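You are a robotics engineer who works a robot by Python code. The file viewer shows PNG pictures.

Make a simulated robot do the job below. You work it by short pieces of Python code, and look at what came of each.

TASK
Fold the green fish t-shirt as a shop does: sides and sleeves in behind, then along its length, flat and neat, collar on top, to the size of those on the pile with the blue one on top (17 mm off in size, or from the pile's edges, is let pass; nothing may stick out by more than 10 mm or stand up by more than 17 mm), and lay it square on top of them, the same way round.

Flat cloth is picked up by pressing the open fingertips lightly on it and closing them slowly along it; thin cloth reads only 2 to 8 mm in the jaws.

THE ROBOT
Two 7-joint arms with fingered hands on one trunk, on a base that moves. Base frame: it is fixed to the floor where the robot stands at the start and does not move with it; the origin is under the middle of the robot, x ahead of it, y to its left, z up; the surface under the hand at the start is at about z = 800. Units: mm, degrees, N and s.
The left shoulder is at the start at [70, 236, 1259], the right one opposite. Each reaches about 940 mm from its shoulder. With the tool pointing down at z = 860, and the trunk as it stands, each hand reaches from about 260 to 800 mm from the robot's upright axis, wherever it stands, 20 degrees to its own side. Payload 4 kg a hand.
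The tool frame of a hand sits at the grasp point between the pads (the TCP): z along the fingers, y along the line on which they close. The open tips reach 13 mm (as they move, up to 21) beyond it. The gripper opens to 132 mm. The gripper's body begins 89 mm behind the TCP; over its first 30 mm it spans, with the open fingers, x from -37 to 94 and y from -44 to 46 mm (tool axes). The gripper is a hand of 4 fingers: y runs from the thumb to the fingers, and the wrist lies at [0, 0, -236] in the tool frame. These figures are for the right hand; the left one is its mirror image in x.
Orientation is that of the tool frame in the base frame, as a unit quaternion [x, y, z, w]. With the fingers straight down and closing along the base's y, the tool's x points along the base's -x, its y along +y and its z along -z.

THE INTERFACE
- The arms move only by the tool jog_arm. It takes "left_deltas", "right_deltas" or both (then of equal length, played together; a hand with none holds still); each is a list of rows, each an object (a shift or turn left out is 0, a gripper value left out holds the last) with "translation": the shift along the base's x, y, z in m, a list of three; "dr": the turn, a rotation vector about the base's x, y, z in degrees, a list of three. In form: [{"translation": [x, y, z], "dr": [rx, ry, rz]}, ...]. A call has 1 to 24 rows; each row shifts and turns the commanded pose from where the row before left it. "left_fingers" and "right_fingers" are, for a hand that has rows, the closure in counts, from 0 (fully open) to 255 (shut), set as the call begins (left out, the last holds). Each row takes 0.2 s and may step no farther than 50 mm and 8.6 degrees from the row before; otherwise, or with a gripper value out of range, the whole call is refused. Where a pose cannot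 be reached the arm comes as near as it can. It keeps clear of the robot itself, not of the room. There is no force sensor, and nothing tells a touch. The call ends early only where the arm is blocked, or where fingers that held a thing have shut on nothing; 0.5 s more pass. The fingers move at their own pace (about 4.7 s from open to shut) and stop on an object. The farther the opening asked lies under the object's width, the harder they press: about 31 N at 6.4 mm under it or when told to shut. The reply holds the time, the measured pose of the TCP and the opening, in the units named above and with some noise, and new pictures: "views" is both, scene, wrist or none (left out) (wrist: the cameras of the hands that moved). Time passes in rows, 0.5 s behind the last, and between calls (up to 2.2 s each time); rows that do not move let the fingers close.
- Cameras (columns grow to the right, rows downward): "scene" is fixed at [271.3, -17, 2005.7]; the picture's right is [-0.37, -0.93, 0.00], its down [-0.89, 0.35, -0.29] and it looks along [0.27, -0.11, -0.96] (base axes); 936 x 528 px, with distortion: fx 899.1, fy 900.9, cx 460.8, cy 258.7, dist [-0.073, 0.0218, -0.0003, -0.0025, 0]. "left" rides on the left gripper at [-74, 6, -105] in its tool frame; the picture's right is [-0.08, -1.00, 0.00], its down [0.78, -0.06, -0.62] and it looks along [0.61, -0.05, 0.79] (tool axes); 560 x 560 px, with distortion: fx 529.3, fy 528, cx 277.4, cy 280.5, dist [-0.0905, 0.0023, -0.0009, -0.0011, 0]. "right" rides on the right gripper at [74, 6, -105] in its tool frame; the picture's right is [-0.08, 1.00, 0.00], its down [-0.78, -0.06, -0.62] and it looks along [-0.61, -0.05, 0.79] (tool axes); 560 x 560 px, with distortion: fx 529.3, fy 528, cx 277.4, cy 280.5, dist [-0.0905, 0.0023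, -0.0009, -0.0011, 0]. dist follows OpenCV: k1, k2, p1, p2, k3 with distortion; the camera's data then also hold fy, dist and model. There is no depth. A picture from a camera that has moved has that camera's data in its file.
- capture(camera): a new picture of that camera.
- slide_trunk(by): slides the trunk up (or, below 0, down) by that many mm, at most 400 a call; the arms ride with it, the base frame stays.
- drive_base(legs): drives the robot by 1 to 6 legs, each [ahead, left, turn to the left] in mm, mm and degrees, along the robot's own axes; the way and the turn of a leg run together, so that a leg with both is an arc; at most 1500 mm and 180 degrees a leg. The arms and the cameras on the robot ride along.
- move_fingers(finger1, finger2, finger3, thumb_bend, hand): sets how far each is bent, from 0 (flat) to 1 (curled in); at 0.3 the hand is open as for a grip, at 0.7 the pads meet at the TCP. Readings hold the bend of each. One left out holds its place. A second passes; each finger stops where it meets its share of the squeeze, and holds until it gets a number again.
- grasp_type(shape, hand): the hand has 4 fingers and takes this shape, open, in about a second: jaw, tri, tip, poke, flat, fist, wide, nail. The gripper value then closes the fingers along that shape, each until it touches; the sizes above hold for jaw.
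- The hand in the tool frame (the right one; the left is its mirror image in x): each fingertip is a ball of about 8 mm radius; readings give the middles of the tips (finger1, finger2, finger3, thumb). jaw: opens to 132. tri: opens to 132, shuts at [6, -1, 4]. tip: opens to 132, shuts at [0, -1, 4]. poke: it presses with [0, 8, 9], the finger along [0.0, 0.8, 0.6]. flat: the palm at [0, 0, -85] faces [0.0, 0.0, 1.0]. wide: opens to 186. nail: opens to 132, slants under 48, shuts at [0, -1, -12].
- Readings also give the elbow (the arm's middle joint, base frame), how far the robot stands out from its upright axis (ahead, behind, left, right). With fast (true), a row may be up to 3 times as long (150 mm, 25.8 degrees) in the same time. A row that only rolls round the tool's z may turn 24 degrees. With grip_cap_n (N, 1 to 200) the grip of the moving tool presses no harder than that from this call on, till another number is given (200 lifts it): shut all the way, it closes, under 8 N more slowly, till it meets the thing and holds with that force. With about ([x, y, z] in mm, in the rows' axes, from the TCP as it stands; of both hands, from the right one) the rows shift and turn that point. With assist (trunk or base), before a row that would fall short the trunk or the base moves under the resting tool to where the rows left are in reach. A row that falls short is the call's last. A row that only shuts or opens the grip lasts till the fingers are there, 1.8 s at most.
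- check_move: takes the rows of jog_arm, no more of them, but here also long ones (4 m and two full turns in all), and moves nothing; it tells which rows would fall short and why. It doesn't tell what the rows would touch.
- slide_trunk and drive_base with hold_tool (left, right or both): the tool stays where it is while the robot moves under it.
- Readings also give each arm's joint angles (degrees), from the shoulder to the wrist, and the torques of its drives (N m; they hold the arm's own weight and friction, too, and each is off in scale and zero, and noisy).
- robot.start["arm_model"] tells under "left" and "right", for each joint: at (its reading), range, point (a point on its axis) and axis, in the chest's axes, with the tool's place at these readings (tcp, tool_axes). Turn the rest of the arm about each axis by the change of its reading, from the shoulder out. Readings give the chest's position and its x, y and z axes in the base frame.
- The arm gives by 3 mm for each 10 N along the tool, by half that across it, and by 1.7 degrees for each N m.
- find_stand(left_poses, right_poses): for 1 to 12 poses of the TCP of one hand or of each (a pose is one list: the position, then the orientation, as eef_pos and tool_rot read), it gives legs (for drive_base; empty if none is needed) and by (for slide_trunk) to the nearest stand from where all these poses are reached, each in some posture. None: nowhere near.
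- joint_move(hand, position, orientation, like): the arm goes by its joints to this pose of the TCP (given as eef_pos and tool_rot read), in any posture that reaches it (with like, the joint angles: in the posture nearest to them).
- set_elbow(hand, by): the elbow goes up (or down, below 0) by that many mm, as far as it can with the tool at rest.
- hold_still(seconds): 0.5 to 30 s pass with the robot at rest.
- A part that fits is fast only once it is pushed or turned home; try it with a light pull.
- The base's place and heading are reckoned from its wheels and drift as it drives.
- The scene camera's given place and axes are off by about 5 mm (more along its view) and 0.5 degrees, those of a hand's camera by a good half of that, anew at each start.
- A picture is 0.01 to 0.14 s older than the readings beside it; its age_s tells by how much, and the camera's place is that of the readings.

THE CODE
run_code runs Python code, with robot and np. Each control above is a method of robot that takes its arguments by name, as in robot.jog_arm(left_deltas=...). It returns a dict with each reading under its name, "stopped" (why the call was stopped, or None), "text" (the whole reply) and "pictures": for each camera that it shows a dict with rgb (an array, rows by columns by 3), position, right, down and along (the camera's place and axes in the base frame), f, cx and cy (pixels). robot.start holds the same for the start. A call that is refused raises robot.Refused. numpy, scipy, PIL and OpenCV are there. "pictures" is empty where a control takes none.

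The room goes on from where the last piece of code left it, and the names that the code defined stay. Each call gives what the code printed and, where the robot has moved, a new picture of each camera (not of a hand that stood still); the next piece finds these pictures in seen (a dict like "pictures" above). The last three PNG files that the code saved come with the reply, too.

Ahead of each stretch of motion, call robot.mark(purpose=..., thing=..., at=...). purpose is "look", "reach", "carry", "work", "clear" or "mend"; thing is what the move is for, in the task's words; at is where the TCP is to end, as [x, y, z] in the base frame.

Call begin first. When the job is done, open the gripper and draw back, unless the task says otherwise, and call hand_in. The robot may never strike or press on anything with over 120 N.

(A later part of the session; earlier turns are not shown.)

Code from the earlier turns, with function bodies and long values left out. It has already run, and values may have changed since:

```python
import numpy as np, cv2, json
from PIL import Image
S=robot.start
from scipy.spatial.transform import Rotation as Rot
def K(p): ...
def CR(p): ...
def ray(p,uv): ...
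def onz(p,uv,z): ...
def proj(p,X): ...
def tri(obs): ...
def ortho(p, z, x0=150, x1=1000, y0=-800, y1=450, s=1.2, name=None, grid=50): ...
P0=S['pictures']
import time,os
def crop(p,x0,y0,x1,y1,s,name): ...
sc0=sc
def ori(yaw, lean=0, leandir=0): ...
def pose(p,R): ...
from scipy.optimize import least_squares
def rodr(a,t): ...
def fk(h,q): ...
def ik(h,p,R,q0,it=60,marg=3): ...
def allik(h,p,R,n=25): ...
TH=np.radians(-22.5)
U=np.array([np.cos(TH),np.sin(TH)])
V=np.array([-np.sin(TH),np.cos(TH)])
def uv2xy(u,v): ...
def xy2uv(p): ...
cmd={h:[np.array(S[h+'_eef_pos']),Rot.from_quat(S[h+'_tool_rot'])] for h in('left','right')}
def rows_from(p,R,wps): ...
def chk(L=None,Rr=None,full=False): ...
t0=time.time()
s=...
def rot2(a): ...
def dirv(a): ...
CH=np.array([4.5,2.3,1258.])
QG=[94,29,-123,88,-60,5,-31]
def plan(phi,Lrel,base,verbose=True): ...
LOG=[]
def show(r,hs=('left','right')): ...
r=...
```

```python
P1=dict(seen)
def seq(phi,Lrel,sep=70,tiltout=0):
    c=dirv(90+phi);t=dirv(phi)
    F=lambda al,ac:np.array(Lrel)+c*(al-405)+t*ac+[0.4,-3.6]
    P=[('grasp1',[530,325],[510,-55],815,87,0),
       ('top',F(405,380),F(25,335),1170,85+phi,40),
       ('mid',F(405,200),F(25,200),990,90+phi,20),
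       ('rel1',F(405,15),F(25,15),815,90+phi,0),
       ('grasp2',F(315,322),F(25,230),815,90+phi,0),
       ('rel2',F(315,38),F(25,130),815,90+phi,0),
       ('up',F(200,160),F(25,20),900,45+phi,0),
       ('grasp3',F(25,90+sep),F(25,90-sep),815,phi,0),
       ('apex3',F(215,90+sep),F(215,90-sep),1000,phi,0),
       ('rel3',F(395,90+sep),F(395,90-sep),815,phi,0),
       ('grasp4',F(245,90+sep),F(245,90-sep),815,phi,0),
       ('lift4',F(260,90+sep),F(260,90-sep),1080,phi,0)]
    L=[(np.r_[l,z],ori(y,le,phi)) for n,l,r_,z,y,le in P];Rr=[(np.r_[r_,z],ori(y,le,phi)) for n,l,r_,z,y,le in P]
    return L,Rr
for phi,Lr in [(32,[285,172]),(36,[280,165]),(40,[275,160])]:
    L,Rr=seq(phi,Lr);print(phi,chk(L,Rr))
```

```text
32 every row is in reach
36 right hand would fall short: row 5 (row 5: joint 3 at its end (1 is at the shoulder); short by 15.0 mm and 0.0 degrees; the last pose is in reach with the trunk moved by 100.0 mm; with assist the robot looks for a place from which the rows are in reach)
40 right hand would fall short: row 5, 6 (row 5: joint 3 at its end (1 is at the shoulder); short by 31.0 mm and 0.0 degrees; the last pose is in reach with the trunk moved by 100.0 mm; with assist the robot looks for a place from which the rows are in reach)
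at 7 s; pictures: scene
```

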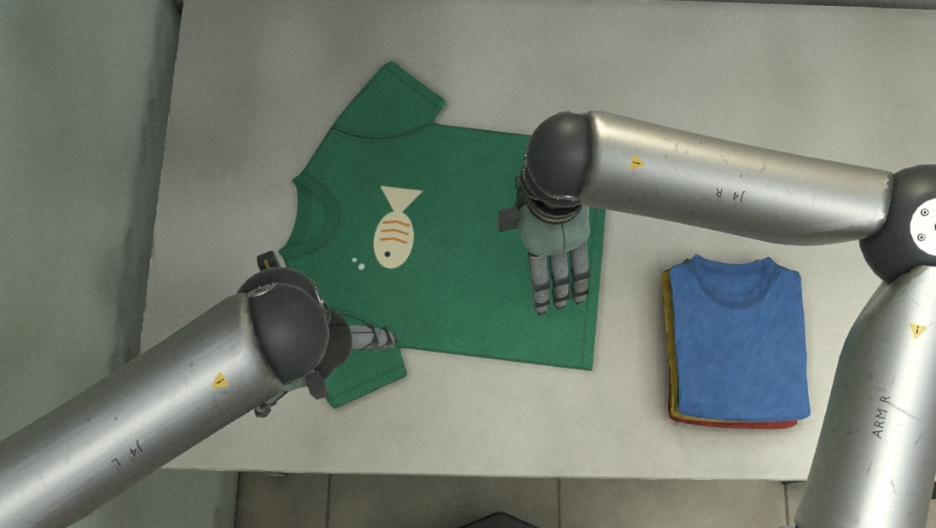

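```python
for sepd in (140,120,100,60):
    print(sepd,chk([([450,sepd/2,900],ori(90))],[([450,-sepd/2,900],ori(90))])[:200])
for phi,Lr in [(32,[265,172]),(32,[300,172]),(32,[285,192]),(32,[285,152]),(28,[280,180]),(30,[275,180])]:
    L,Rr=seq(phi,Lr);print(phi,Lr,chk(L,Rr)[:420])
crop(P1['right'],0,200,440,450,3,'a.png')
```

```text
140 every row is in reach
120 every row is in reach
100 every row is in reach
60 left hand would fall short: row 1 (row 1: the arm would meet the other arm; short by 5.0 mm and 3.0 degrees; another posture of the arm reaches the last pose; with assist the robot looks for a place f
32 [265, 172] every row is in reach
32 [300, 172] right hand would fall short: row 5 (row 5: joint 3 at its end (1 is at the shoulder); short by 15.0 mm and 0.0 degrees; the last pose is in reach with the trunk moved by 100.0 mm; with assist the robot looks for a place from which the rows are in reach)
32 [285, 192] right hand would fall short: row 5 (row 5: joint 3 at its end (1 is at the shoulder); short by 7.0 mm and 0.0 degrees; the last pose is in reach with the trunk moved by 50.0 mm; with assist the robot looks for a place from which the rows are in reach)
32 [285, 152] left hand would fall short: row 8 (row 8: joint 2, 3 at its end (1 is at the shoulder); short by 5.0 mm and 1.0 degrees; another posture of the arm reaches the last pose; with assist the robot looks for a place from which the rows are in reach)
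28 [280, 180] every row is in reach
30 [275, 180] every row is in reach
at 7 s; pictures: scene, a.png
```

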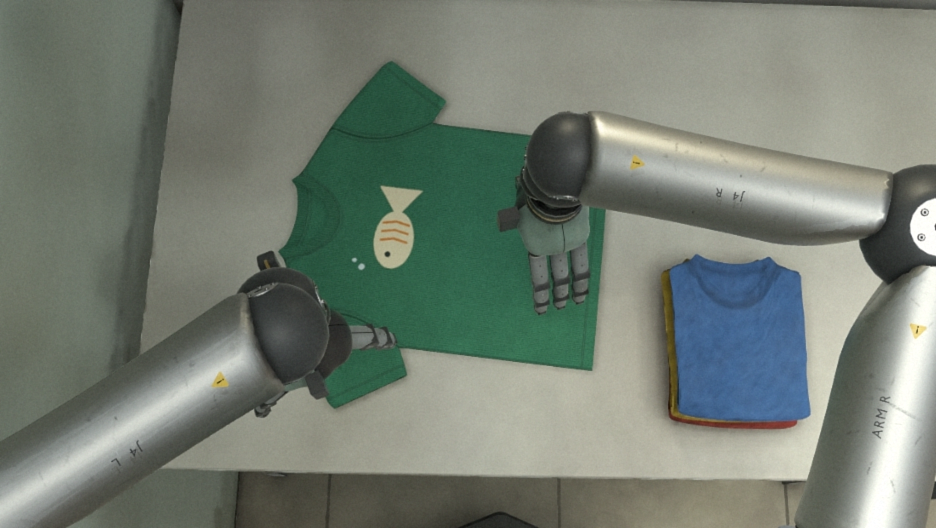

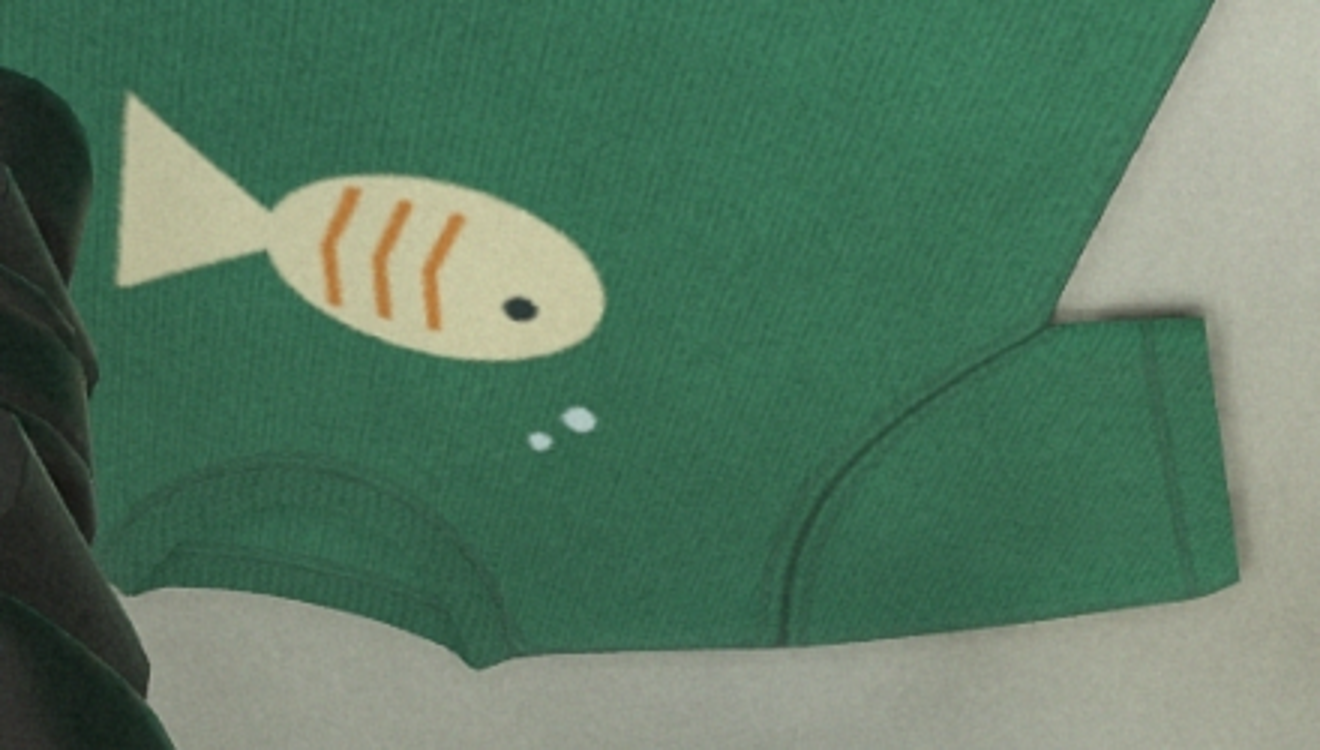

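```python
def leg_to(cur,goal):
    d=rot2(-cur[2])@(np.array(goal[:2])-cur[:2]);th=np.radians(goal[2]-cur[2])
    if abs(th)<1e-6: return [float(d[0]),float(d[1]),0.]
    Vm=np.array([[np.sin(th),-(1-np.cos(th))],[1-np.cos(th),np.sin(th)]])/th
    a=np.linalg.solve(Vm,d);return [float(a[0]),float(a[1]),float(np.degrees(th))]
def ride(b0,b1):
    for h in cmd:
        p=cmd[h][0].copy();p[:2]=np.array(b1[:2])+rot2(b1[2]-b0[2])@(p[:2]-b0[:2])
        cmd[h]=[p,Rot.from_euler('z',b1[2]-b0[2],degrees=True)*cmd[h][1]]
b0=np.array(r['robot x, y, heading']);goal=np.r_[uv2xy(232,-6),-25.5]
lg=leg_to(b0,goal);print(goal,lg)
robot.mark(purpose='reach',thing='green fish t-shirt',at=[597,-529,1000])
r=robot.drive_base(legs=[lg])
BASE=np.array(r['robot x, y, heading']);ride(b0,BASE);show(r)
```

```text
[212.04395095 -94.3258335  -25.5       ] [228.3060513883322, -42.32827802043008, -25.6]
t 8.8 stopped None base [208.3, -91.6, -25.7] chest [214.6, -97.6, 1258.7]
  left [666.6, -252.1, 1050.5] dcmd [ 0.  -3.1 -0.8] [0.2 0.2 0.3] w 131.8 q [123.3, 18.0, -112.5, 108.0, -69.3, 26.0, -91.6] elbow uv [605. 291.] 1435.0
  right [592.0, -531.6, 999.2] dcmd [ 0.9 -3.5 -0.8] [0.1 0.1 0.2] w 131.8 q [116.5, 38.8, -117.8, 103.4, -75.0, 17.1, -22.2] elbow uv [ 538. -454.] 1374.1
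at 9 s; pictures: scene, right, left
```

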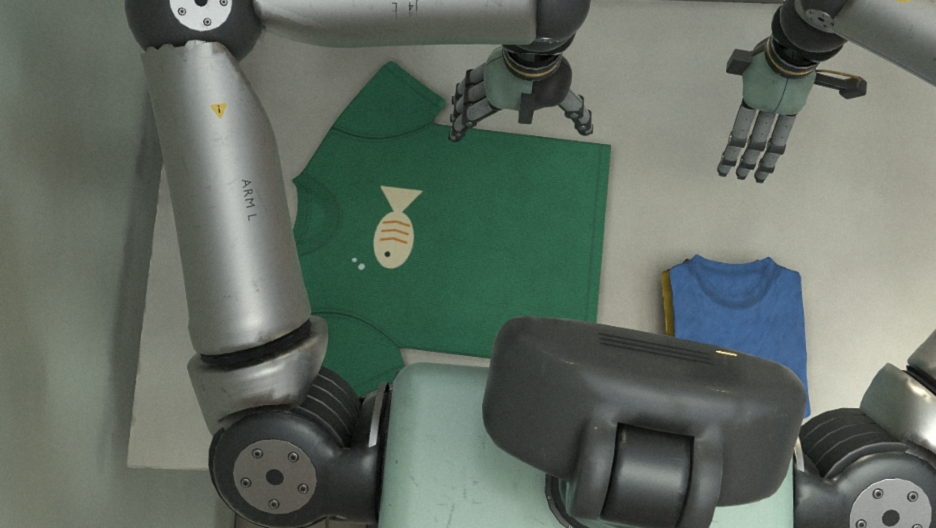

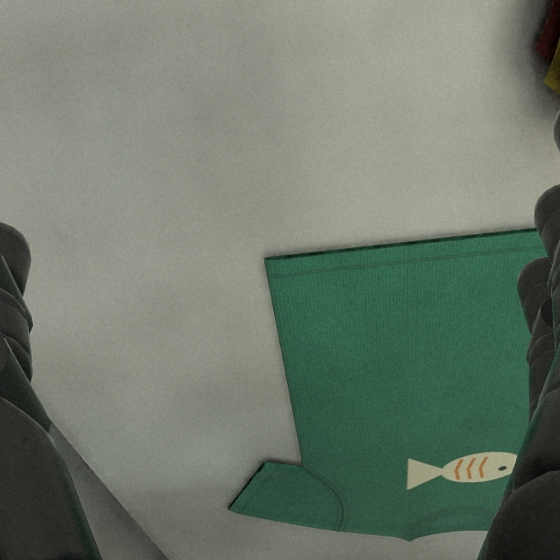

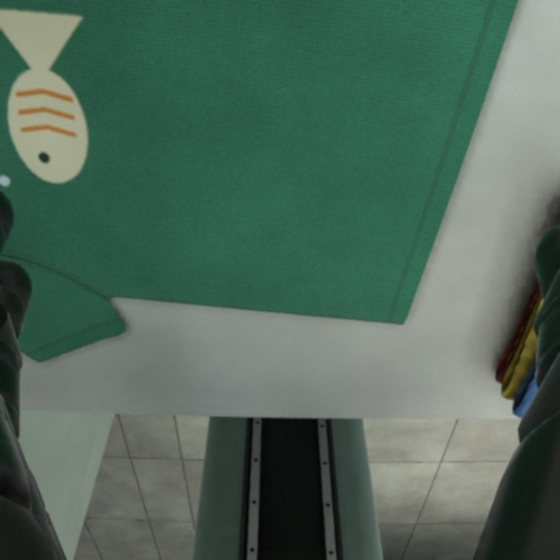

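```python
P2=dict(seen)
def patches(items,name,w=14,s=7,cols=7):
    tiles=[]
    for lab,p,(x,y) in items:
        M=np.array([[1/s,0,x-w+.5/s],[0,1/s,y-w+.5/s]])
        t=cv2.warpAffine(p['rgb'],M,(2*w*s,2*w*s),flags=cv2.INTER_CUBIC|cv2.WARP_INVERSE_MAP).copy()
        c=w*s
        for d in range(-10,11,5):
            if d: cv2.circle(t,(c+d*s,c),1,(255,0,0),-1);cv2.circle(t,(c,c+d*s),1,(255,0,0),-1)
        cv2.drawMarker(t,(c,c),(255,0,0),0,9,1);cv2.putText(t,lab,(2,12),0,.42,(255,255,0),1);tiles.append(t)
    while len(tiles)%cols: tiles.append(np.zeros_like(tiles[0]))
    Image.fromarray(np.vstack([np.hstack(tiles[i:i+cols]) for i in range(0,len(tiles),cols)])).save(name)
VIEWS={'s':sc0,'s2':P2['scene'],'r0':P0['right'],'l0':P0['left'],'r1':P1['right'],'r2':P2['right'],'l2':P2['left']}
OBS=[('s','eye',387.1,253.8),('s','bub',361,266.3),('s','tailA',380.4,185.5),('s','tailB',423,190.7),('s','hemN',592.3,370.2),('s2','hemF',610.3,144.5),('s','slN1',406.7,374.5),('s','pitN',400.5,347.5),('s','slF2',391.3,60.5),('s','slF1',445.8,101.3),('s','pitF',433.5,123),('s','colF',292,180),('s','colN',278.6,251),
('r0','hemF',239,181),('r0','pitF',476,275),('r0','slF1',446,294),('r0','slF2',482,353),
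('l0','slN1',415.5,41),
('r1','eye',173,302.5),('r1','bub',192.5,339.5),('r1','tailA',38.7,295.5),('r1','tailB',42.3,230),('r1','pitN',351,307.5),('r1','slN1',401,306),('r1','colN',159,422.5),
('r2','hemF',264,257.5),('r2','slF2',228,510),('r2','slF1',264,462),('r2','pitF',301,464.5),('r2','tailA',407,489),('r2','tailB',409,457),('r2','eye',502.5,468),('r2','colF',408,540.5),
('l2','eye',43.7,157.3),('l2','tailB',83,15.5),('l2','hemN',404.5,324),('l2','pitN',110,296.5),('l2','slN1',126,331),('l2','bub',4,180.7)]
patches([(v+' '+f,VIEWS[v],(x,y)) for v,f,x,y in OBS],'a.png',cols=8)
```

```text
at 9 s; pictures: a.png
```

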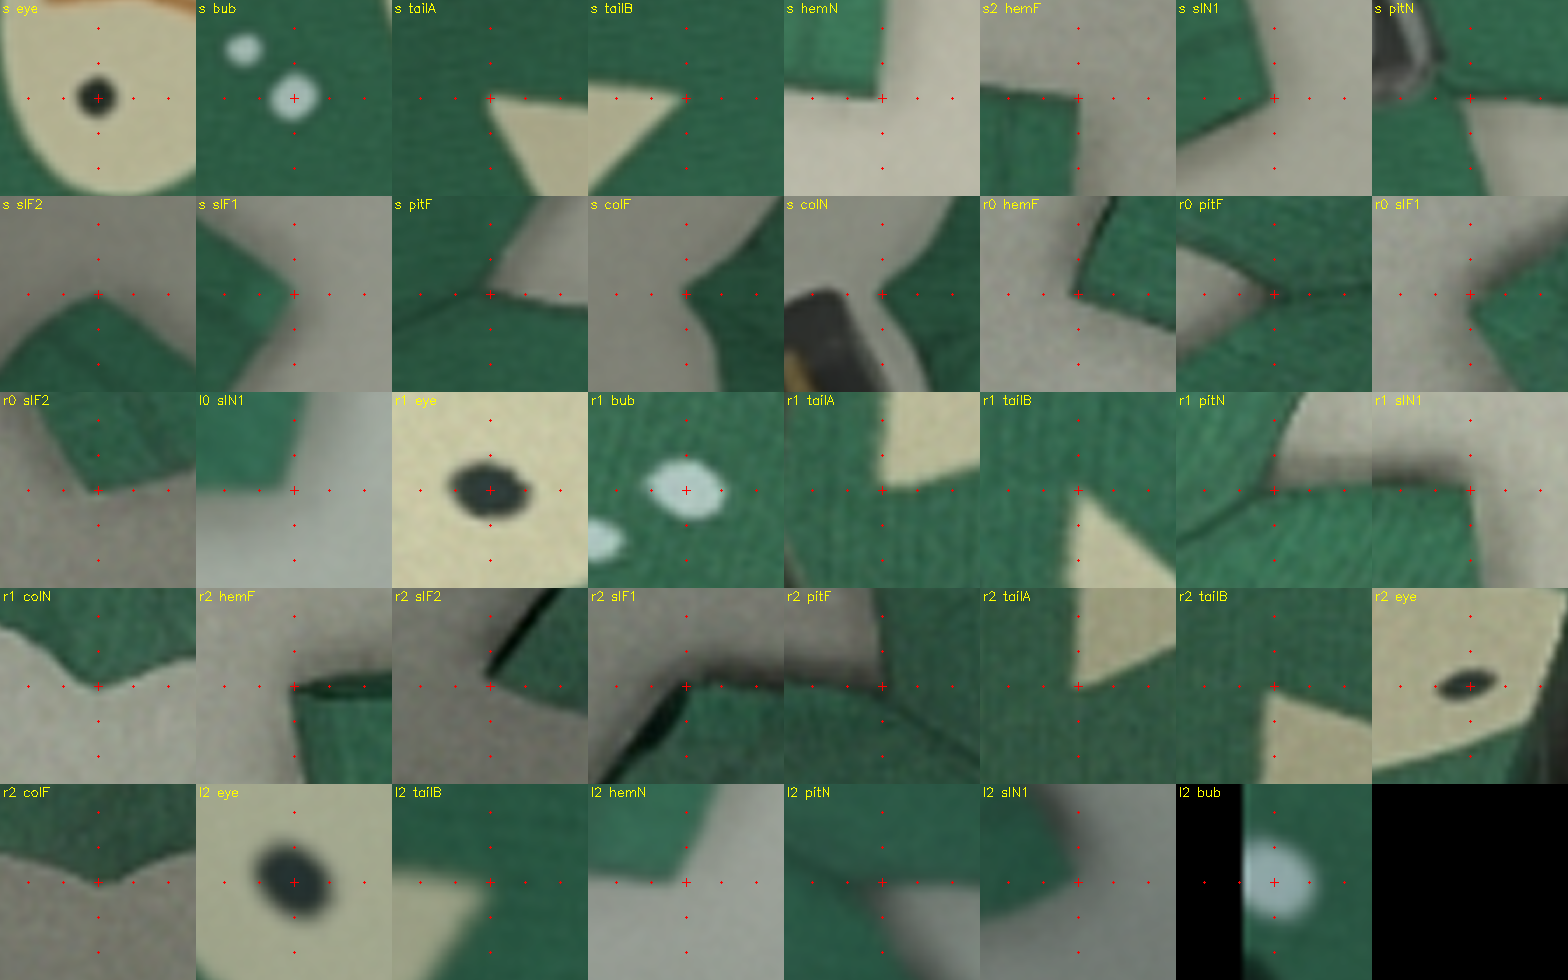

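```python
adj={('s','tailA'):(-.7,-.5),('s','hemN'):(-.4,0),('s','pitN'):(-1,0),('s','colF'):(-.7,-.3),('s','colN'):(-.7,0),('r0','hemF'):(-.7,0),('r0','pitF'):(-1,0),('r0','slF1'):(0,1.5),('r0','slF2'):(-1,.3),('l0','slN1'):(-2,0),('r1','tailA'):(-.7,.3),('r1','tailB'):(-.5,-.7),('r1','pitN'):(-1,0),('r1','slN1'):(0,-.5),('r2','hemF'):(-.5,.7),('r2','slF2'):(-.7,-1),('r2','tailA'):(-.5,.5),('r2','tailB'):(-1,.3),('r2','eye'):(-.3,-.2),('l2','hemN'):(-2,0),('l2','pitN'):(-2,0),('l2','tailB'):(1,0),('l2','bub'):(.3,-.3)}
OBS=[(v,f,x+adj.get((v,f),(0,0))[0],y+adj.get((v,f),(0,0))[1]) for v,f,x,y in OBS]
def camfix(p,d6,world=False):
    q=dict(p);M=CR(p)
    M2=Rot.from_rotvec(np.radians(d6[3:])).as_matrix()@M
    q['position']=np.array(p['position'])+M.T@d6[:3];q['right'],q['down'],q['along']=M2;return q
def basefix(p,d3,c=np.array([208.,-92.])):
    q=dict(p);Rz=Rot.from_euler('z',d3[2],degrees=True).as_matrix();c3=np.r_[c,0]
    q['position']=Rz@(p['position']-c3)+c3+[d3[0],d3[1],0]
    for k in('right','down','along'):q[k]=Rz@p[k]
    return q
OLD={'s','s2','r0','l0','r1'}
def bundle(OBS,VIEWS,zprior=(803,6)):
    feats=sorted({o[1] for o in OBS});wv=sorted({o[0] for o in OBS if o[0][0]!='s'})
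    X0=[]
    for f in feats:
        o=[o for o in OBS if o[1]==f][0];X0+=list(onz(VIEWS[o[0]],o[2:],803)[:2])+[0]
    n=len(X0);x0=np.r_[X0,803,np.zeros(21),np.zeros(6*len(wv))]
    def cams(x):
        C={'s':x[n+1:n+7],'l':x[n+7:n+13],'r':x[n+13:n+19]};o={}
        for v in {ob[0] for ob in OBS}:
            d=C[v[0]].copy()
            if v in wv: d=d+x[n+22+6*wv.index(v):][:6]
            p=camfix(VIEWS[v],d)
            o[v]=basefix(p,x[n+19:n+22]) if v in OLD or v[0]=='s' else p
        return o
    def res(x):
        cs=cams(x);r=[]
        for v,f,a,b in OBS:
            i=feats.index(f);r+=list((proj(cs[v],[x[3*i],x[3*i+1],x[n]+x[3*i+2]])[0]-[a,b])/(.5 if v[0]=='s' else .8))
        r+=list(x[2:n:3]/.7)+[(x[n]-zprior[0])/zprior[1]]+list(x[n+1:n+7]/[4,4,7,.4,.4,.4])+list(x[n+7:n+19]/([2.5,2.5,3,.25,.25,.25]*2))+list(x[n+19:n+22]/[5,5,.6])
        r+=list(x[n+22:]/([1.3,1.3,1.3,.15,.15,.15]*len(wv)))
        return np.array(r)
    s=least_squares(res,x0);x=s.x
    rr=s.fun[:2*len(OBS)].reshape(-1,2);print('rms',np.sqrt((rr**2).mean()).round(2),[(o[:2],e.round(1).tolist()) for o,e in zip(OBS,rr) if abs(e).max()>1.8])
    cov=np.linalg.inv(s.jac.T@s.jac)
    print('z',x[n].round(1),np.sqrt(cov[n,n]).round(1),'scene',x[n+1:n+7].round(2),'L',x[n+7:n+13].round(2),'R',x[n+13:n+19].round(2),'base',x[n+19:n+22].round(2))
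    for v in wv: print(v,x[n+22+6*wv.index(v):][:6].round(2))
    return {f:np.r_[x[3*i:3*i+2],x[n]] for i,f in enumerate(feats)},dict(s=x[n+1:n+7],l=x[n+7:n+13],r=x[n+13:n+19],b=x[n+19:n+22])
FT,CAL=bundle(OBS,VIEWS)
def cal(name,p):
    q=camfix(p,CAL[name[0]])
    return basefix(q,CAL['b']) if name[0]=='s' else q
O=(FT['hemN']+FT['hemF'])[:2]/2;top=(FT['colN']+FT['colF'])[:2]/2
C0=(top-O)/np.linalg.norm(top-O);T0=np.array([C0[1],-C0[0]])
print(O,np.degrees(np.arctan2(C0[1],C0[0])))
for f,p in FT.items(): print(f,p.round(1),'along %.1f across %.1f'%((p[:2]-O)@C0,(p[:2]-O)@T0))
```

```text
rms 0.45 []
z 806.8 2.9 scene [ 0.44 -1.04  3.66 -0.02 -0.29  0.42] L [-0.94  0.22  3.58  0.02  0.02 -0.07] R [-1.53  2.45  0.03  0.12  0.17 -0.12] base [-0.55  0.19 -0.22]
l0 [-0.66  0.03  0.19  0.01  0.05  0.02]
l2 [ 0.4   0.03  0.48 -0.   -0.04 -0.05]
r0 [-0.34  0.84 -0.64  0.15  0.05 -0.16]
r1 [ 0.17  0.03 -0.39  0.02 -0.01  0.1 ]
r2 [-0.25 -0.21  1.04 -0.12  0.03  0.02]
[ 541.14550227 -343.98135564] 61.52257451864542
bub [644.8 -24.6 806.8] along 330.2 across -61.2
colF [802.3  24.8 806.8] along 448.7 across 53.7
colN [707.7  75.6 806.8] along 448.3 across -53.7
eye [648.5 -64.3 806.8] along 297.1 across -39.0
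hemF [ 687.  -423.3  806.8] along -0.2 across 166.1
hemN [ 395.2 -264.6  806.8] along 0.2 across -166.1
pitF [ 811.4 -196.4  806.8] along 258.6 across 167.2
pitN [518.6 -35.1 806.8] along 260.8 across -167.0
slF1 [ 836.8 -224.5  806.8] along 246.0 across 202.9
slF2 [ 928.4 -172.8  806.8] along 335.1 across 258.8
slN1 [480.3 -30.8 806.8] along 246.3 across -202.9
tailA [748.  -89.5 806.8] along 322.3 across 60.5
tailB [ 718.1 -144.1  806.8] along 260.1 across 60.2
at 9 s; pictures: none, as the robot has not moved
```

```python
from scipy.interpolate import CubicSpline, PchipInterpolator
for h in cmd: cmd[h]=[np.array(r[h+'_eef_pos'],float),Rot.from_quat(r[h+'_tool_rot'])]
def ease(s): return s*s*(3-2*s)
def path(h,wps,n,ts=None,e=ease,start=None):
    p0,R0_=start or cmd[h];P=np.array([p0]+[np.array(w[0],float) for w in wps]);Rs=[R0_]+[w[1] for w in wps]
    rv=np.array([(R*R0_.inv()).as_rotvec() for R in Rs])
    if ts is None:
        d=np.r_[0,np.cumsum(np.linalg.norm(np.diff(P,axis=0),axis=1)+1e-3)];ts=d/d[-1]
    fp=PchipInterpolator(ts,P);fr=PchipInterpolator(ts,rv);s=e(np.arange(1,n+1)/n)
    return [(fp(x),Rot.from_rotvec(fr(x))*R0_) for x in s]
def play(L=None,Rr=None,lf=None,rf=None,views='none',check=True,quiet=False,**kw):
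    a={}
    for h,W,f in(('left',L,lf),('right',Rr,rf)):
        if W:
            a[h+'_deltas']=rows_from(*cmd[h],W)
            if f is not None:a[h+'_fingers']=int(f)
    if check:
        t=robot.check_move(**{k:v for k,v in a.items() if k.endswith('deltas')})['text']
        if 'would fall short' in t: raise RuntimeError(t)
    r=robot.jog_arm(views=views,**a,**kw)
    for h,W in(('left',L),('right',Rr)):
        if W: cmd[h]=[np.array(W[-1][0],float),W[-1][1]]
    if not quiet or r['stopped']: show(r)
    else: LOG.append(r)
    if r['stopped']: print(r['text'][:600])
    return r
def SP(al,ac,z): return np.r_[O+C0*al+T0*ac,z]
YAW0=np.degrees(np.arctan2(C0[1],C0[0]))
GL=SP(402,89,860);GR=SP(27,89,860);print(GL,GR)
robot.mark(purpose='reach',thing='green fish t-shirt',at=[float(GL[0]),float(GL[1]),815])
r=play(path('left',[(GL,ori(YAW0))],17),path('right',[(GR,ori(YAW0))],17),lf=175,rf=175)
print(r['left_fingertips'],r['right_fingertips'],r['left_bend'])
```

```text
[811.05556403 -33.05763741 860.        ] [ 632.25088794 -362.68452922  860.        ]
t 13.4 stopped None base [208.3, -91.6, -25.7] chest [213.3, -92.4, 1259.5]
  left [809.8, -30.0, 861.0] dcmd [-1.3  3.1  1. ] [ 0.  0. -0.] w 41.4 q [103.8, 48.4, -125.9, 101.0, -63.3, 4.0, -42.2] elbow uv [570. 456.] 1300.8
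  right [631.5, -360.8, 860.7] dcmd [-0.8  1.9  0.7] [-0.5  0.1  0.1] w 41.9 q [99.3, 15.2, -118.3, 98.5, -63.5, 4.8, -5.1] elbow uv [ 621. -326.] 1299.9
[[-22.4, 28.9, 4.5], [0.6, 29.7, 4.0], [22.7, 28.5, 4.9], [0.7, -29.4, 3.7]] [[23.1, 29.4, 4.7], [-0.6, 28.0, 4.6], [-22.9, 29.0, 5.4], [0.2, -29.9, 2.7]] [0.57, 0.57, 0.57, 0.57]
at 13 s; pictures: scene, right, left
```

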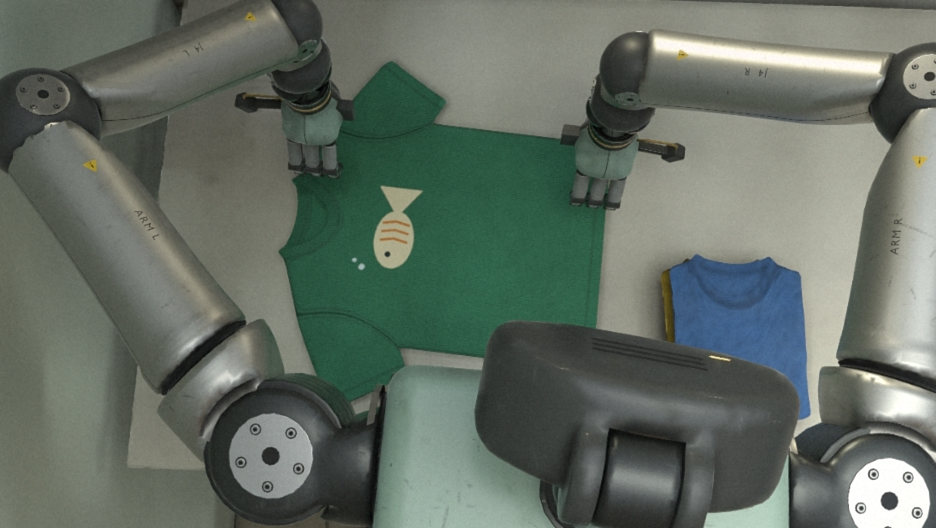

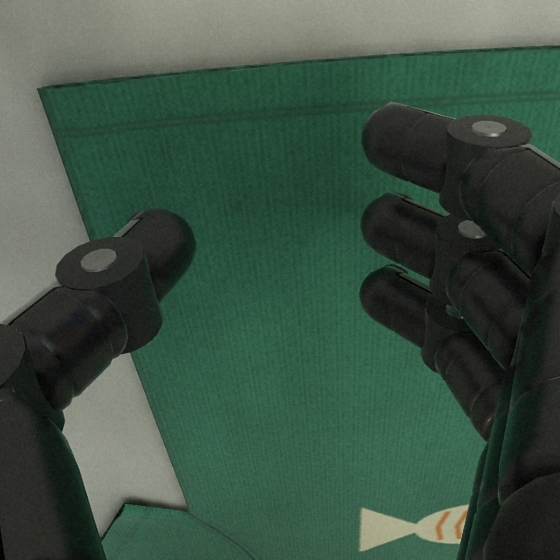

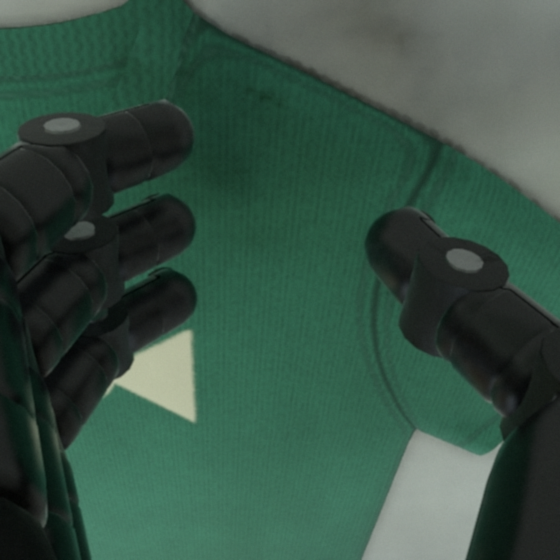

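```python
P3=dict(seen)
def sync(r,hs=('left','right')):
    for h in hs: cmd[h]=[np.array(r[h+'_eef_pos'],float),cmd[h][1]]
sync(r)
VIEWS.update(r3=P3['right'],l3=P3['left'])
N=[('r3','hemF',37,88),('r3','pitF',187,510),('r3','slF1',126,503.5),('r3','tailB',360,507),('r3','tailA',359,552),('l3','tailA',192,329),('l3','tailB',196.5,422.5),('l3','pitF',414,429),('l3','slF1',482,456)]
patches([(v+' '+f,VIEWS[v],(x,y)) for v,f,x,y in N],'a.png',cols=5)
FT,CAL=bundle(OBS+N,VIEWS)
O=(FT['hemN']+FT['hemF'])[:2]/2;top=(FT['colN']+FT['colF'])[:2]/2
C0=(top-O)/np.linalg.norm(top-O);T0=np.array([C0[1],-C0[0]])
for f,p in FT.items(): print(f,p.round(1),'along %.1f across %.1f'%((p[:2]-O)@C0,(p[:2]-O)@T0))
Z=FT['eye'][2]
for uvp in [(205,17),(300,62),(440,140),(540,212)]:
    p=onz(cal('l',P3['left']),uvp,Z);print('edge along %.1f across %.1f'%((p[:2]-O)@C0,(p[:2]-O)@T0))
print(robot.capture(camera='left').keys())
```

```text
rms 0.75 [(('r3', 'slF1'), [-2.0, 0.6]), (('l3', 'pitF'), [2.5, 2.0]), (('l3', 'slF1'), [-2.8, -2.2])]
z 805.6 2.2 scene [-0.2  -0.1  -0.65 -0.02 -0.26  0.55] L [-1.09  0.8   6.32 -0.07  0.25  0.16] R [-1.02  3.29 -0.69  0.11  0.14  0.01] base [-1.97  2.1  -0.17]
l0 [-0.41 -0.18  0.02 -0.01  0.03  0.02]
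l2 [-0.1   0.8  -0.71  0.07 -0.04  0.  ]
l3 [ 0.22 -0.41  1.87 -0.08  0.1   0.04]
r0 [-0.39  0.66 -1.01  0.13  0.04 -0.16]
r1 [ 0.13 -0.08  0.2   0.   -0.03  0.08]
r2 [ 0.34 -0.08  1.34 -0.14 -0.03  0.06]
r3 [-0.36  0.39 -0.66  0.04  0.07  0.02]
bub [643.2 -20.1 805.6] along 331.7 across -61.5
colF [801.2  30.1 805.6] along 450.7 across 53.9
colN [706.   80.8 805.6] along 450.3 across -53.9
eye [647.  -60.  805.6] along 298.3 across -39.3
hemF [ 686.9 -420.8  805.6] along -0.5 across 166.8
hemN [ 393.6 -261.9  805.6] along 0.5 across -166.8
pitF [ 811.2 -191.2  805.6] along 260.5 across 167.5
pitN [516.5 -31.1 805.6] along 262.0 across -167.9
slF1 [ 836.6 -220.8  805.6] along 246.5 across 203.9
slF2 [ 928.6 -168.1  805.6] along 336.5 across 259.9
slN1 [477.8 -26.8 805.6] along 247.5 across -204.0
tailA [746.6 -85.3 805.6] along 323.3 across 60.5
tailB [ 717.3 -140.   805.6] along 261.1 across 60.6
edge along 439.7 across 66.5
edge along 429.3 across 93.8
edge along 409.1 across 140.3
edge along 386.2 across 182.5
dict_keys(['stopped', 'text', 'taken', 'pictures'])
at 13 s; pictures: a.png
```

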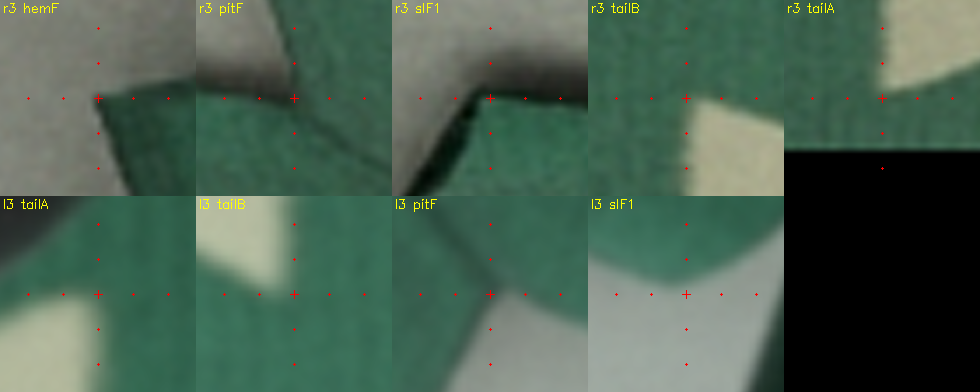

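```python
N=[('r3','hemF',36.3,88),('r3','pitF',187.5,511),('r3','tailB',360.5,506.5),('r3','tailA',359,551.5),('l3','tailA',191.5,328.5),('l3','tailB',194.8,423),('l3','pitF',414.5,427.5)]
OBS2=[o for o in OBS if not(o[1]=='slF1')]+N
FT,CAL=bundle(OBS2,VIEWS)
O=(FT['hemN']+FT['hemF'])[:2]/2;top=(FT['colN']+FT['colF'])[:2]/2
C0=(top-O)/np.linalg.norm(top-O);T0=np.array([C0[1],-C0[0]])
def force(r,h):
    q=r[h+'_joint angles'];x,Rx,pts,axs=fk(h,q);J=np.cross(axs,x-pts)/1000
    return J[:,2],np.array(r[h+'_joint torques'])
def rep(r):
    s=''
    for h in('left','right'):
        Jz,tq=force(r,h)
        s+=' %s cmd %.1f dz %.1f tipz %.1f w %.1f tq %s |'%(h[0],cmd[h][0][2],r[h+'_eef_pos'][2]-cmd[h][0][2],np.mean(r[h+'_fingertips'],0)[2],r[h+'_gripper_width'],tq[:5])
    print(s)
GL=SP(404,89,824);GR=SP(27,89,824)
r=play(path('left',[(GL,ori(YAW0))],4),path('right',[(GR,ori(YAW0))],4));rep(r);print(force(r,'left')[0].round(2),force(r,'right')[0].round(2))
def step(dl,dr,n=1,**kw):
    mk=lambda h,d:[(cmd[h][0]+np.array(d)*(i+1)/n,cmd[h][1]) for i in range(n)] if d is not None else None
    return play(mk('left',dl),mk('right',dr),check=False,quiet=True,**kw)
for i in range(3):
    r=step([0,0,-2.5],[0,0,-2.5]);rep(r)
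    if max(r[h+'_eef_pos'][2]-cmd[h][0][2] for h in cmd)>1.3: break
```

```text
rms 0.46 []
z 805.4 2.2 scene [ 0.85 -0.01  0.52 -0.03 -0.26  0.52] L [-1.61  0.81  5.46  0.02 -0.01 -0.03] R [-1.35  2.71 -0.82  0.08  0.12 -0.04] base [-2.    1.28 -0.11]
l0 [-0.78 -0.28  0.07 -0.02  0.06  0.03]
l2 [-0.03  0.5   0.12  0.02 -0.03  0.04]
l3 [ 0.37 -0.    0.83  0.   -0.03 -0.08]
r0 [-0.52  0.74 -0.74  0.13  0.06 -0.15]
r1 [ 0.31 -0.24  0.07 -0.01 -0.04  0.08]
r2 [ 0.32 -0.08  1.17 -0.14 -0.01  0.09]
r3 [-0.46  0.31 -0.65  0.04  0.03 -0.04]
t 14.7 stopped None base [208.3, -91.6, -25.7] chest [213.4, -92.6, 1256.8]
  left [809.3, -29.6, 824.5] dcmd [-0.4 -0.8  0.5] [-0. -0. -0.] w 41.4 q [97.8, 48.1, -123.8, 98.2, -61.6, 1.1, -44.0] elbow uv [574. 453.] 1274.1
  right [630.9, -361.5, 824.9] dcmd [-0.2 -0.7  0.9] [-0.5  0.1  0.1] w 41.9 q [95.8, 14.3, -120.0, 95.9, -61.3, 2.3, -6.4] elbow uv [ 625. -321.] 1276.1
 l cmd 824.0 dz 0.5 tipz 4.3 w 41.4 tq [18.98 -0.06  7.88  0.35  0.07] | r cmd 824.0 dz 0.9 tipz 4.4 w 41.9 tq [17.44  2.05  8.48 -2.52  0.36] |
[ 0.44 -0.01  0.28 -0.02  0.   -0.    0.  ] [ 0.43  0.02  0.27 -0.03 -0.   -0.   -0.  ]
 l cmd 821.5 dz -0.3 tipz 4.3 w 41.4 tq [19.09 -0.85  7.76  0.02  0.09] | r cmd 821.5 dz 0.5 tipz 4.4 w 41.9 tq [17.1   1.36  8.79 -2.88  0.26] |
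 l cmd 819.0 dz 1.2 tipz 4.3 w 41.4 tq [17.96 -0.78  7.05 -0.36 -0.09] | r cmd 819.0 dz 0.3 tipz 4.4 w 41.9 tq [17.5   1.52  8.44 -2.58  0.37] |
 l cmd 816.5 dz 3.5 tipz 4.3 w 41.6 tq [16.13  0.17  6.06 -0.49  0.29] | r cmd 816.5 dz 1.2 tipz 4.4 w 41.8 tq [17.26  1.49  8.2  -2.85  0.37] |
at 16 s; pictures: scene, right, left
```

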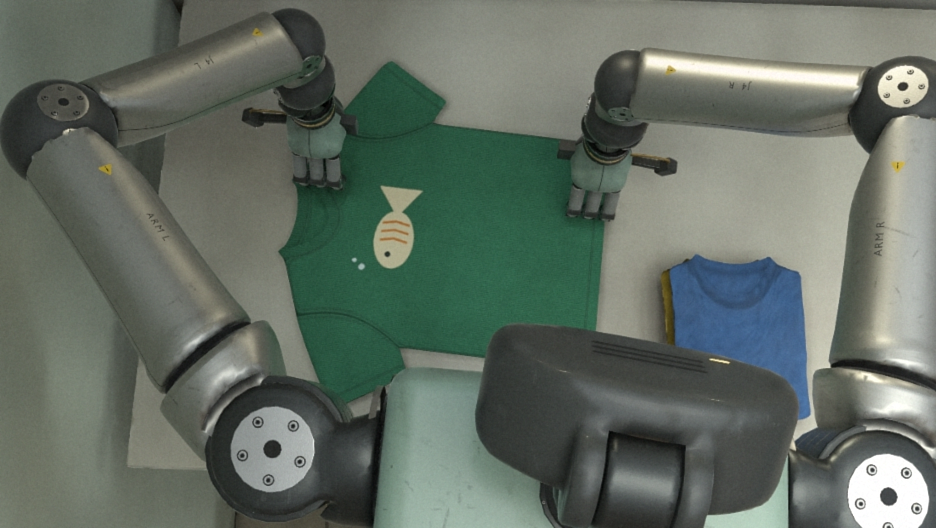

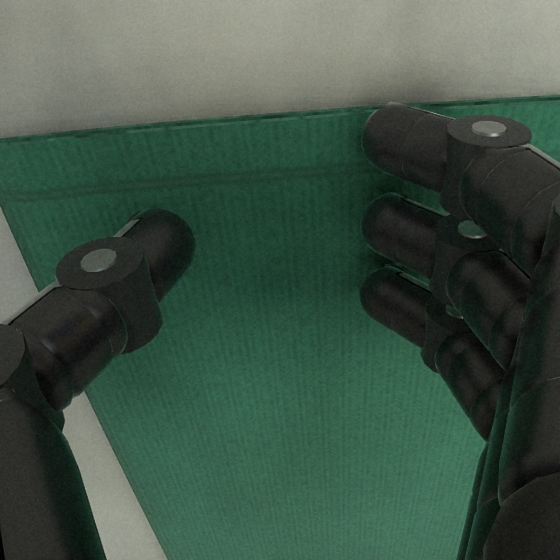

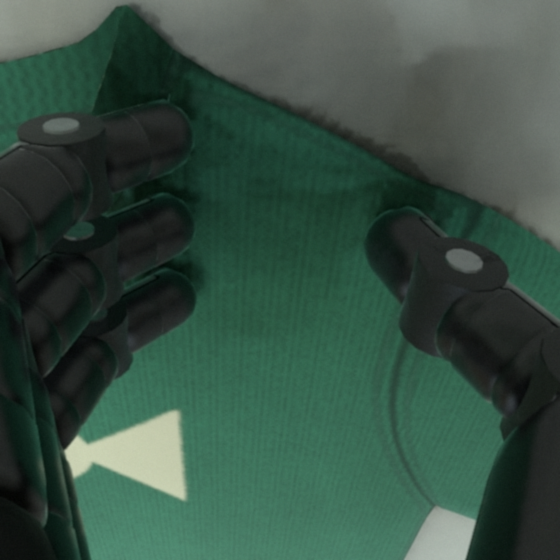

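```python
r=step(None,[0,0,-3]);rep(r)
r=step([0,0,0],[0,0,0],n=9,lf=255,rf=255);rep(r);show(r);print(r['left_fingertips'],r['right_fingertips'])
```

```text
l cmd 816.5 dz 3.5 tipz 4.3 w 41.8 tq [16.01 -0.78  6.03 -0.4   0.17] | r cmd 813.5 dz 2.6 tipz 4.4 w 41.9 tq [15.89  1.65  7.21 -3.28  0.3 ] |
 l cmd 816.5 dz 4.4 tipz 0.6 w 0.0 tq [14.14  0.26  4.2   0.57 -0.65] | r cmd 813.5 dz 5.0 tipz 0.9 w 0.0 tq [12.85  2.13  4.95 -2.17 -0.31] |
t 21.3 stopped None base [208.3, -91.6, -25.7] chest [212.2, -92.1, 1256.8]
  left [810.5, -31.2, 820.9] dcmd [ 0.8 -2.4  4.4] [-0.2 -0.1 -0.1] w 0.0 q [97.2, 47.8, -123.7, 97.5, -61.0, 1.0, -44.4] elbow uv [576. 452.] 1272.0
  right [632.8, -360.3, 818.5] dcmd [1.7 0.5 5. ] [-0.2 -0.1  0.2] w 0.0 q [94.9, 13.9, -120.3, 94.8, -60.7, 2.0, -7.1] elbow uv [ 625. -319.] 1271.0
[[-22.8, -13.8, -2.6], [0.2, 7.4, 6.0], [22.0, -7.4, -0.2], [0.0, -1.7, -0.6]] [[22.9, -11.2, -2.7], [0.1, 13.6, 8.4], [-21.7, -7.8, 0.2], [0.3, 2.8, -2.3]]
at 21 s; pictures: scene, right, left
```

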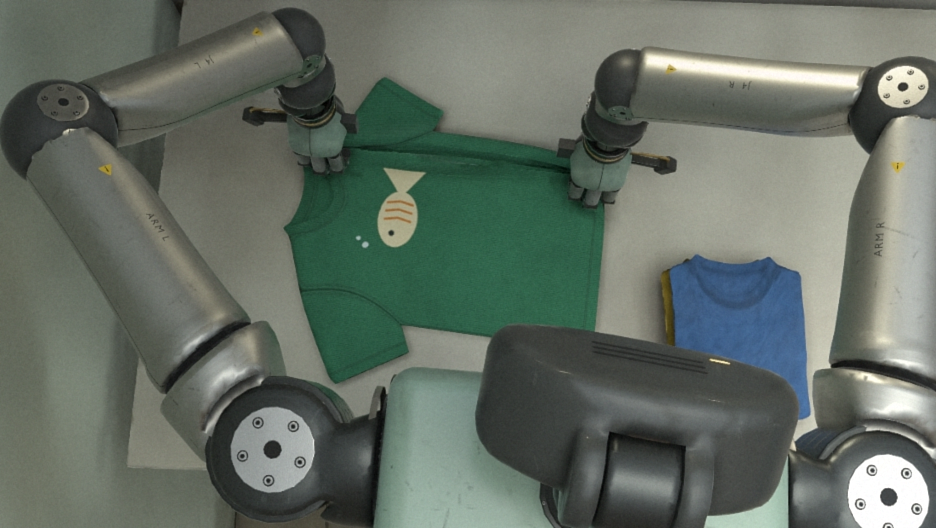

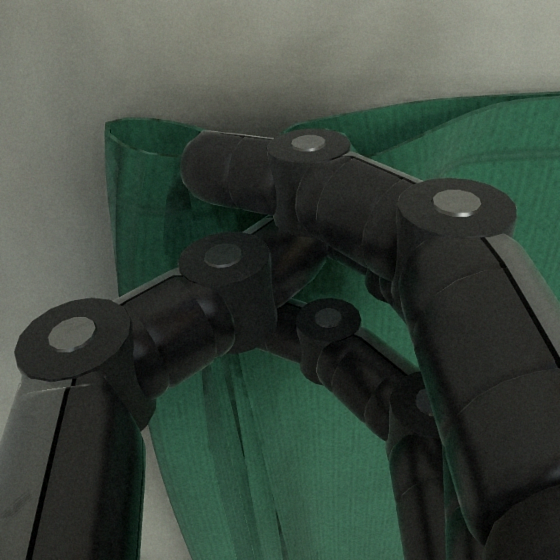

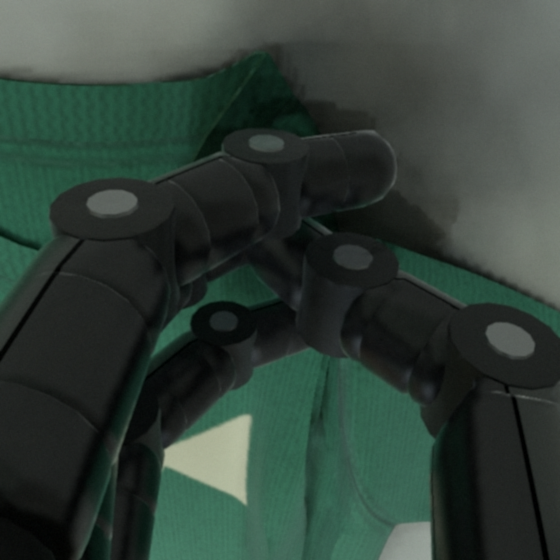

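```python
P4=dict(seen)
def avgcap(c,n=4):
    cs=[robot.capture(camera=c)['pictures'][c] for i in range(n)];p=dict(cs[-1]);p['rgb']=np.mean([k['rgb'] for k in cs],0).astype(np.uint8);return p
def bright(p,g=.6):
    q=dict(p);q['rgb']=(255*(p['rgb']/255.)**g).astype(np.uint8);return q
crop(bright(avgcap('right')),80,70,560,420,3,'a.png');crop(bright(avgcap('left')),100,30,480,560,2.2,'b.png');crop(bright(avgcap('scene'),.8),270,60,650,390,3.5,'c.png')
```

```text
at 21 s; pictures: a.png, b.png, c.png
```

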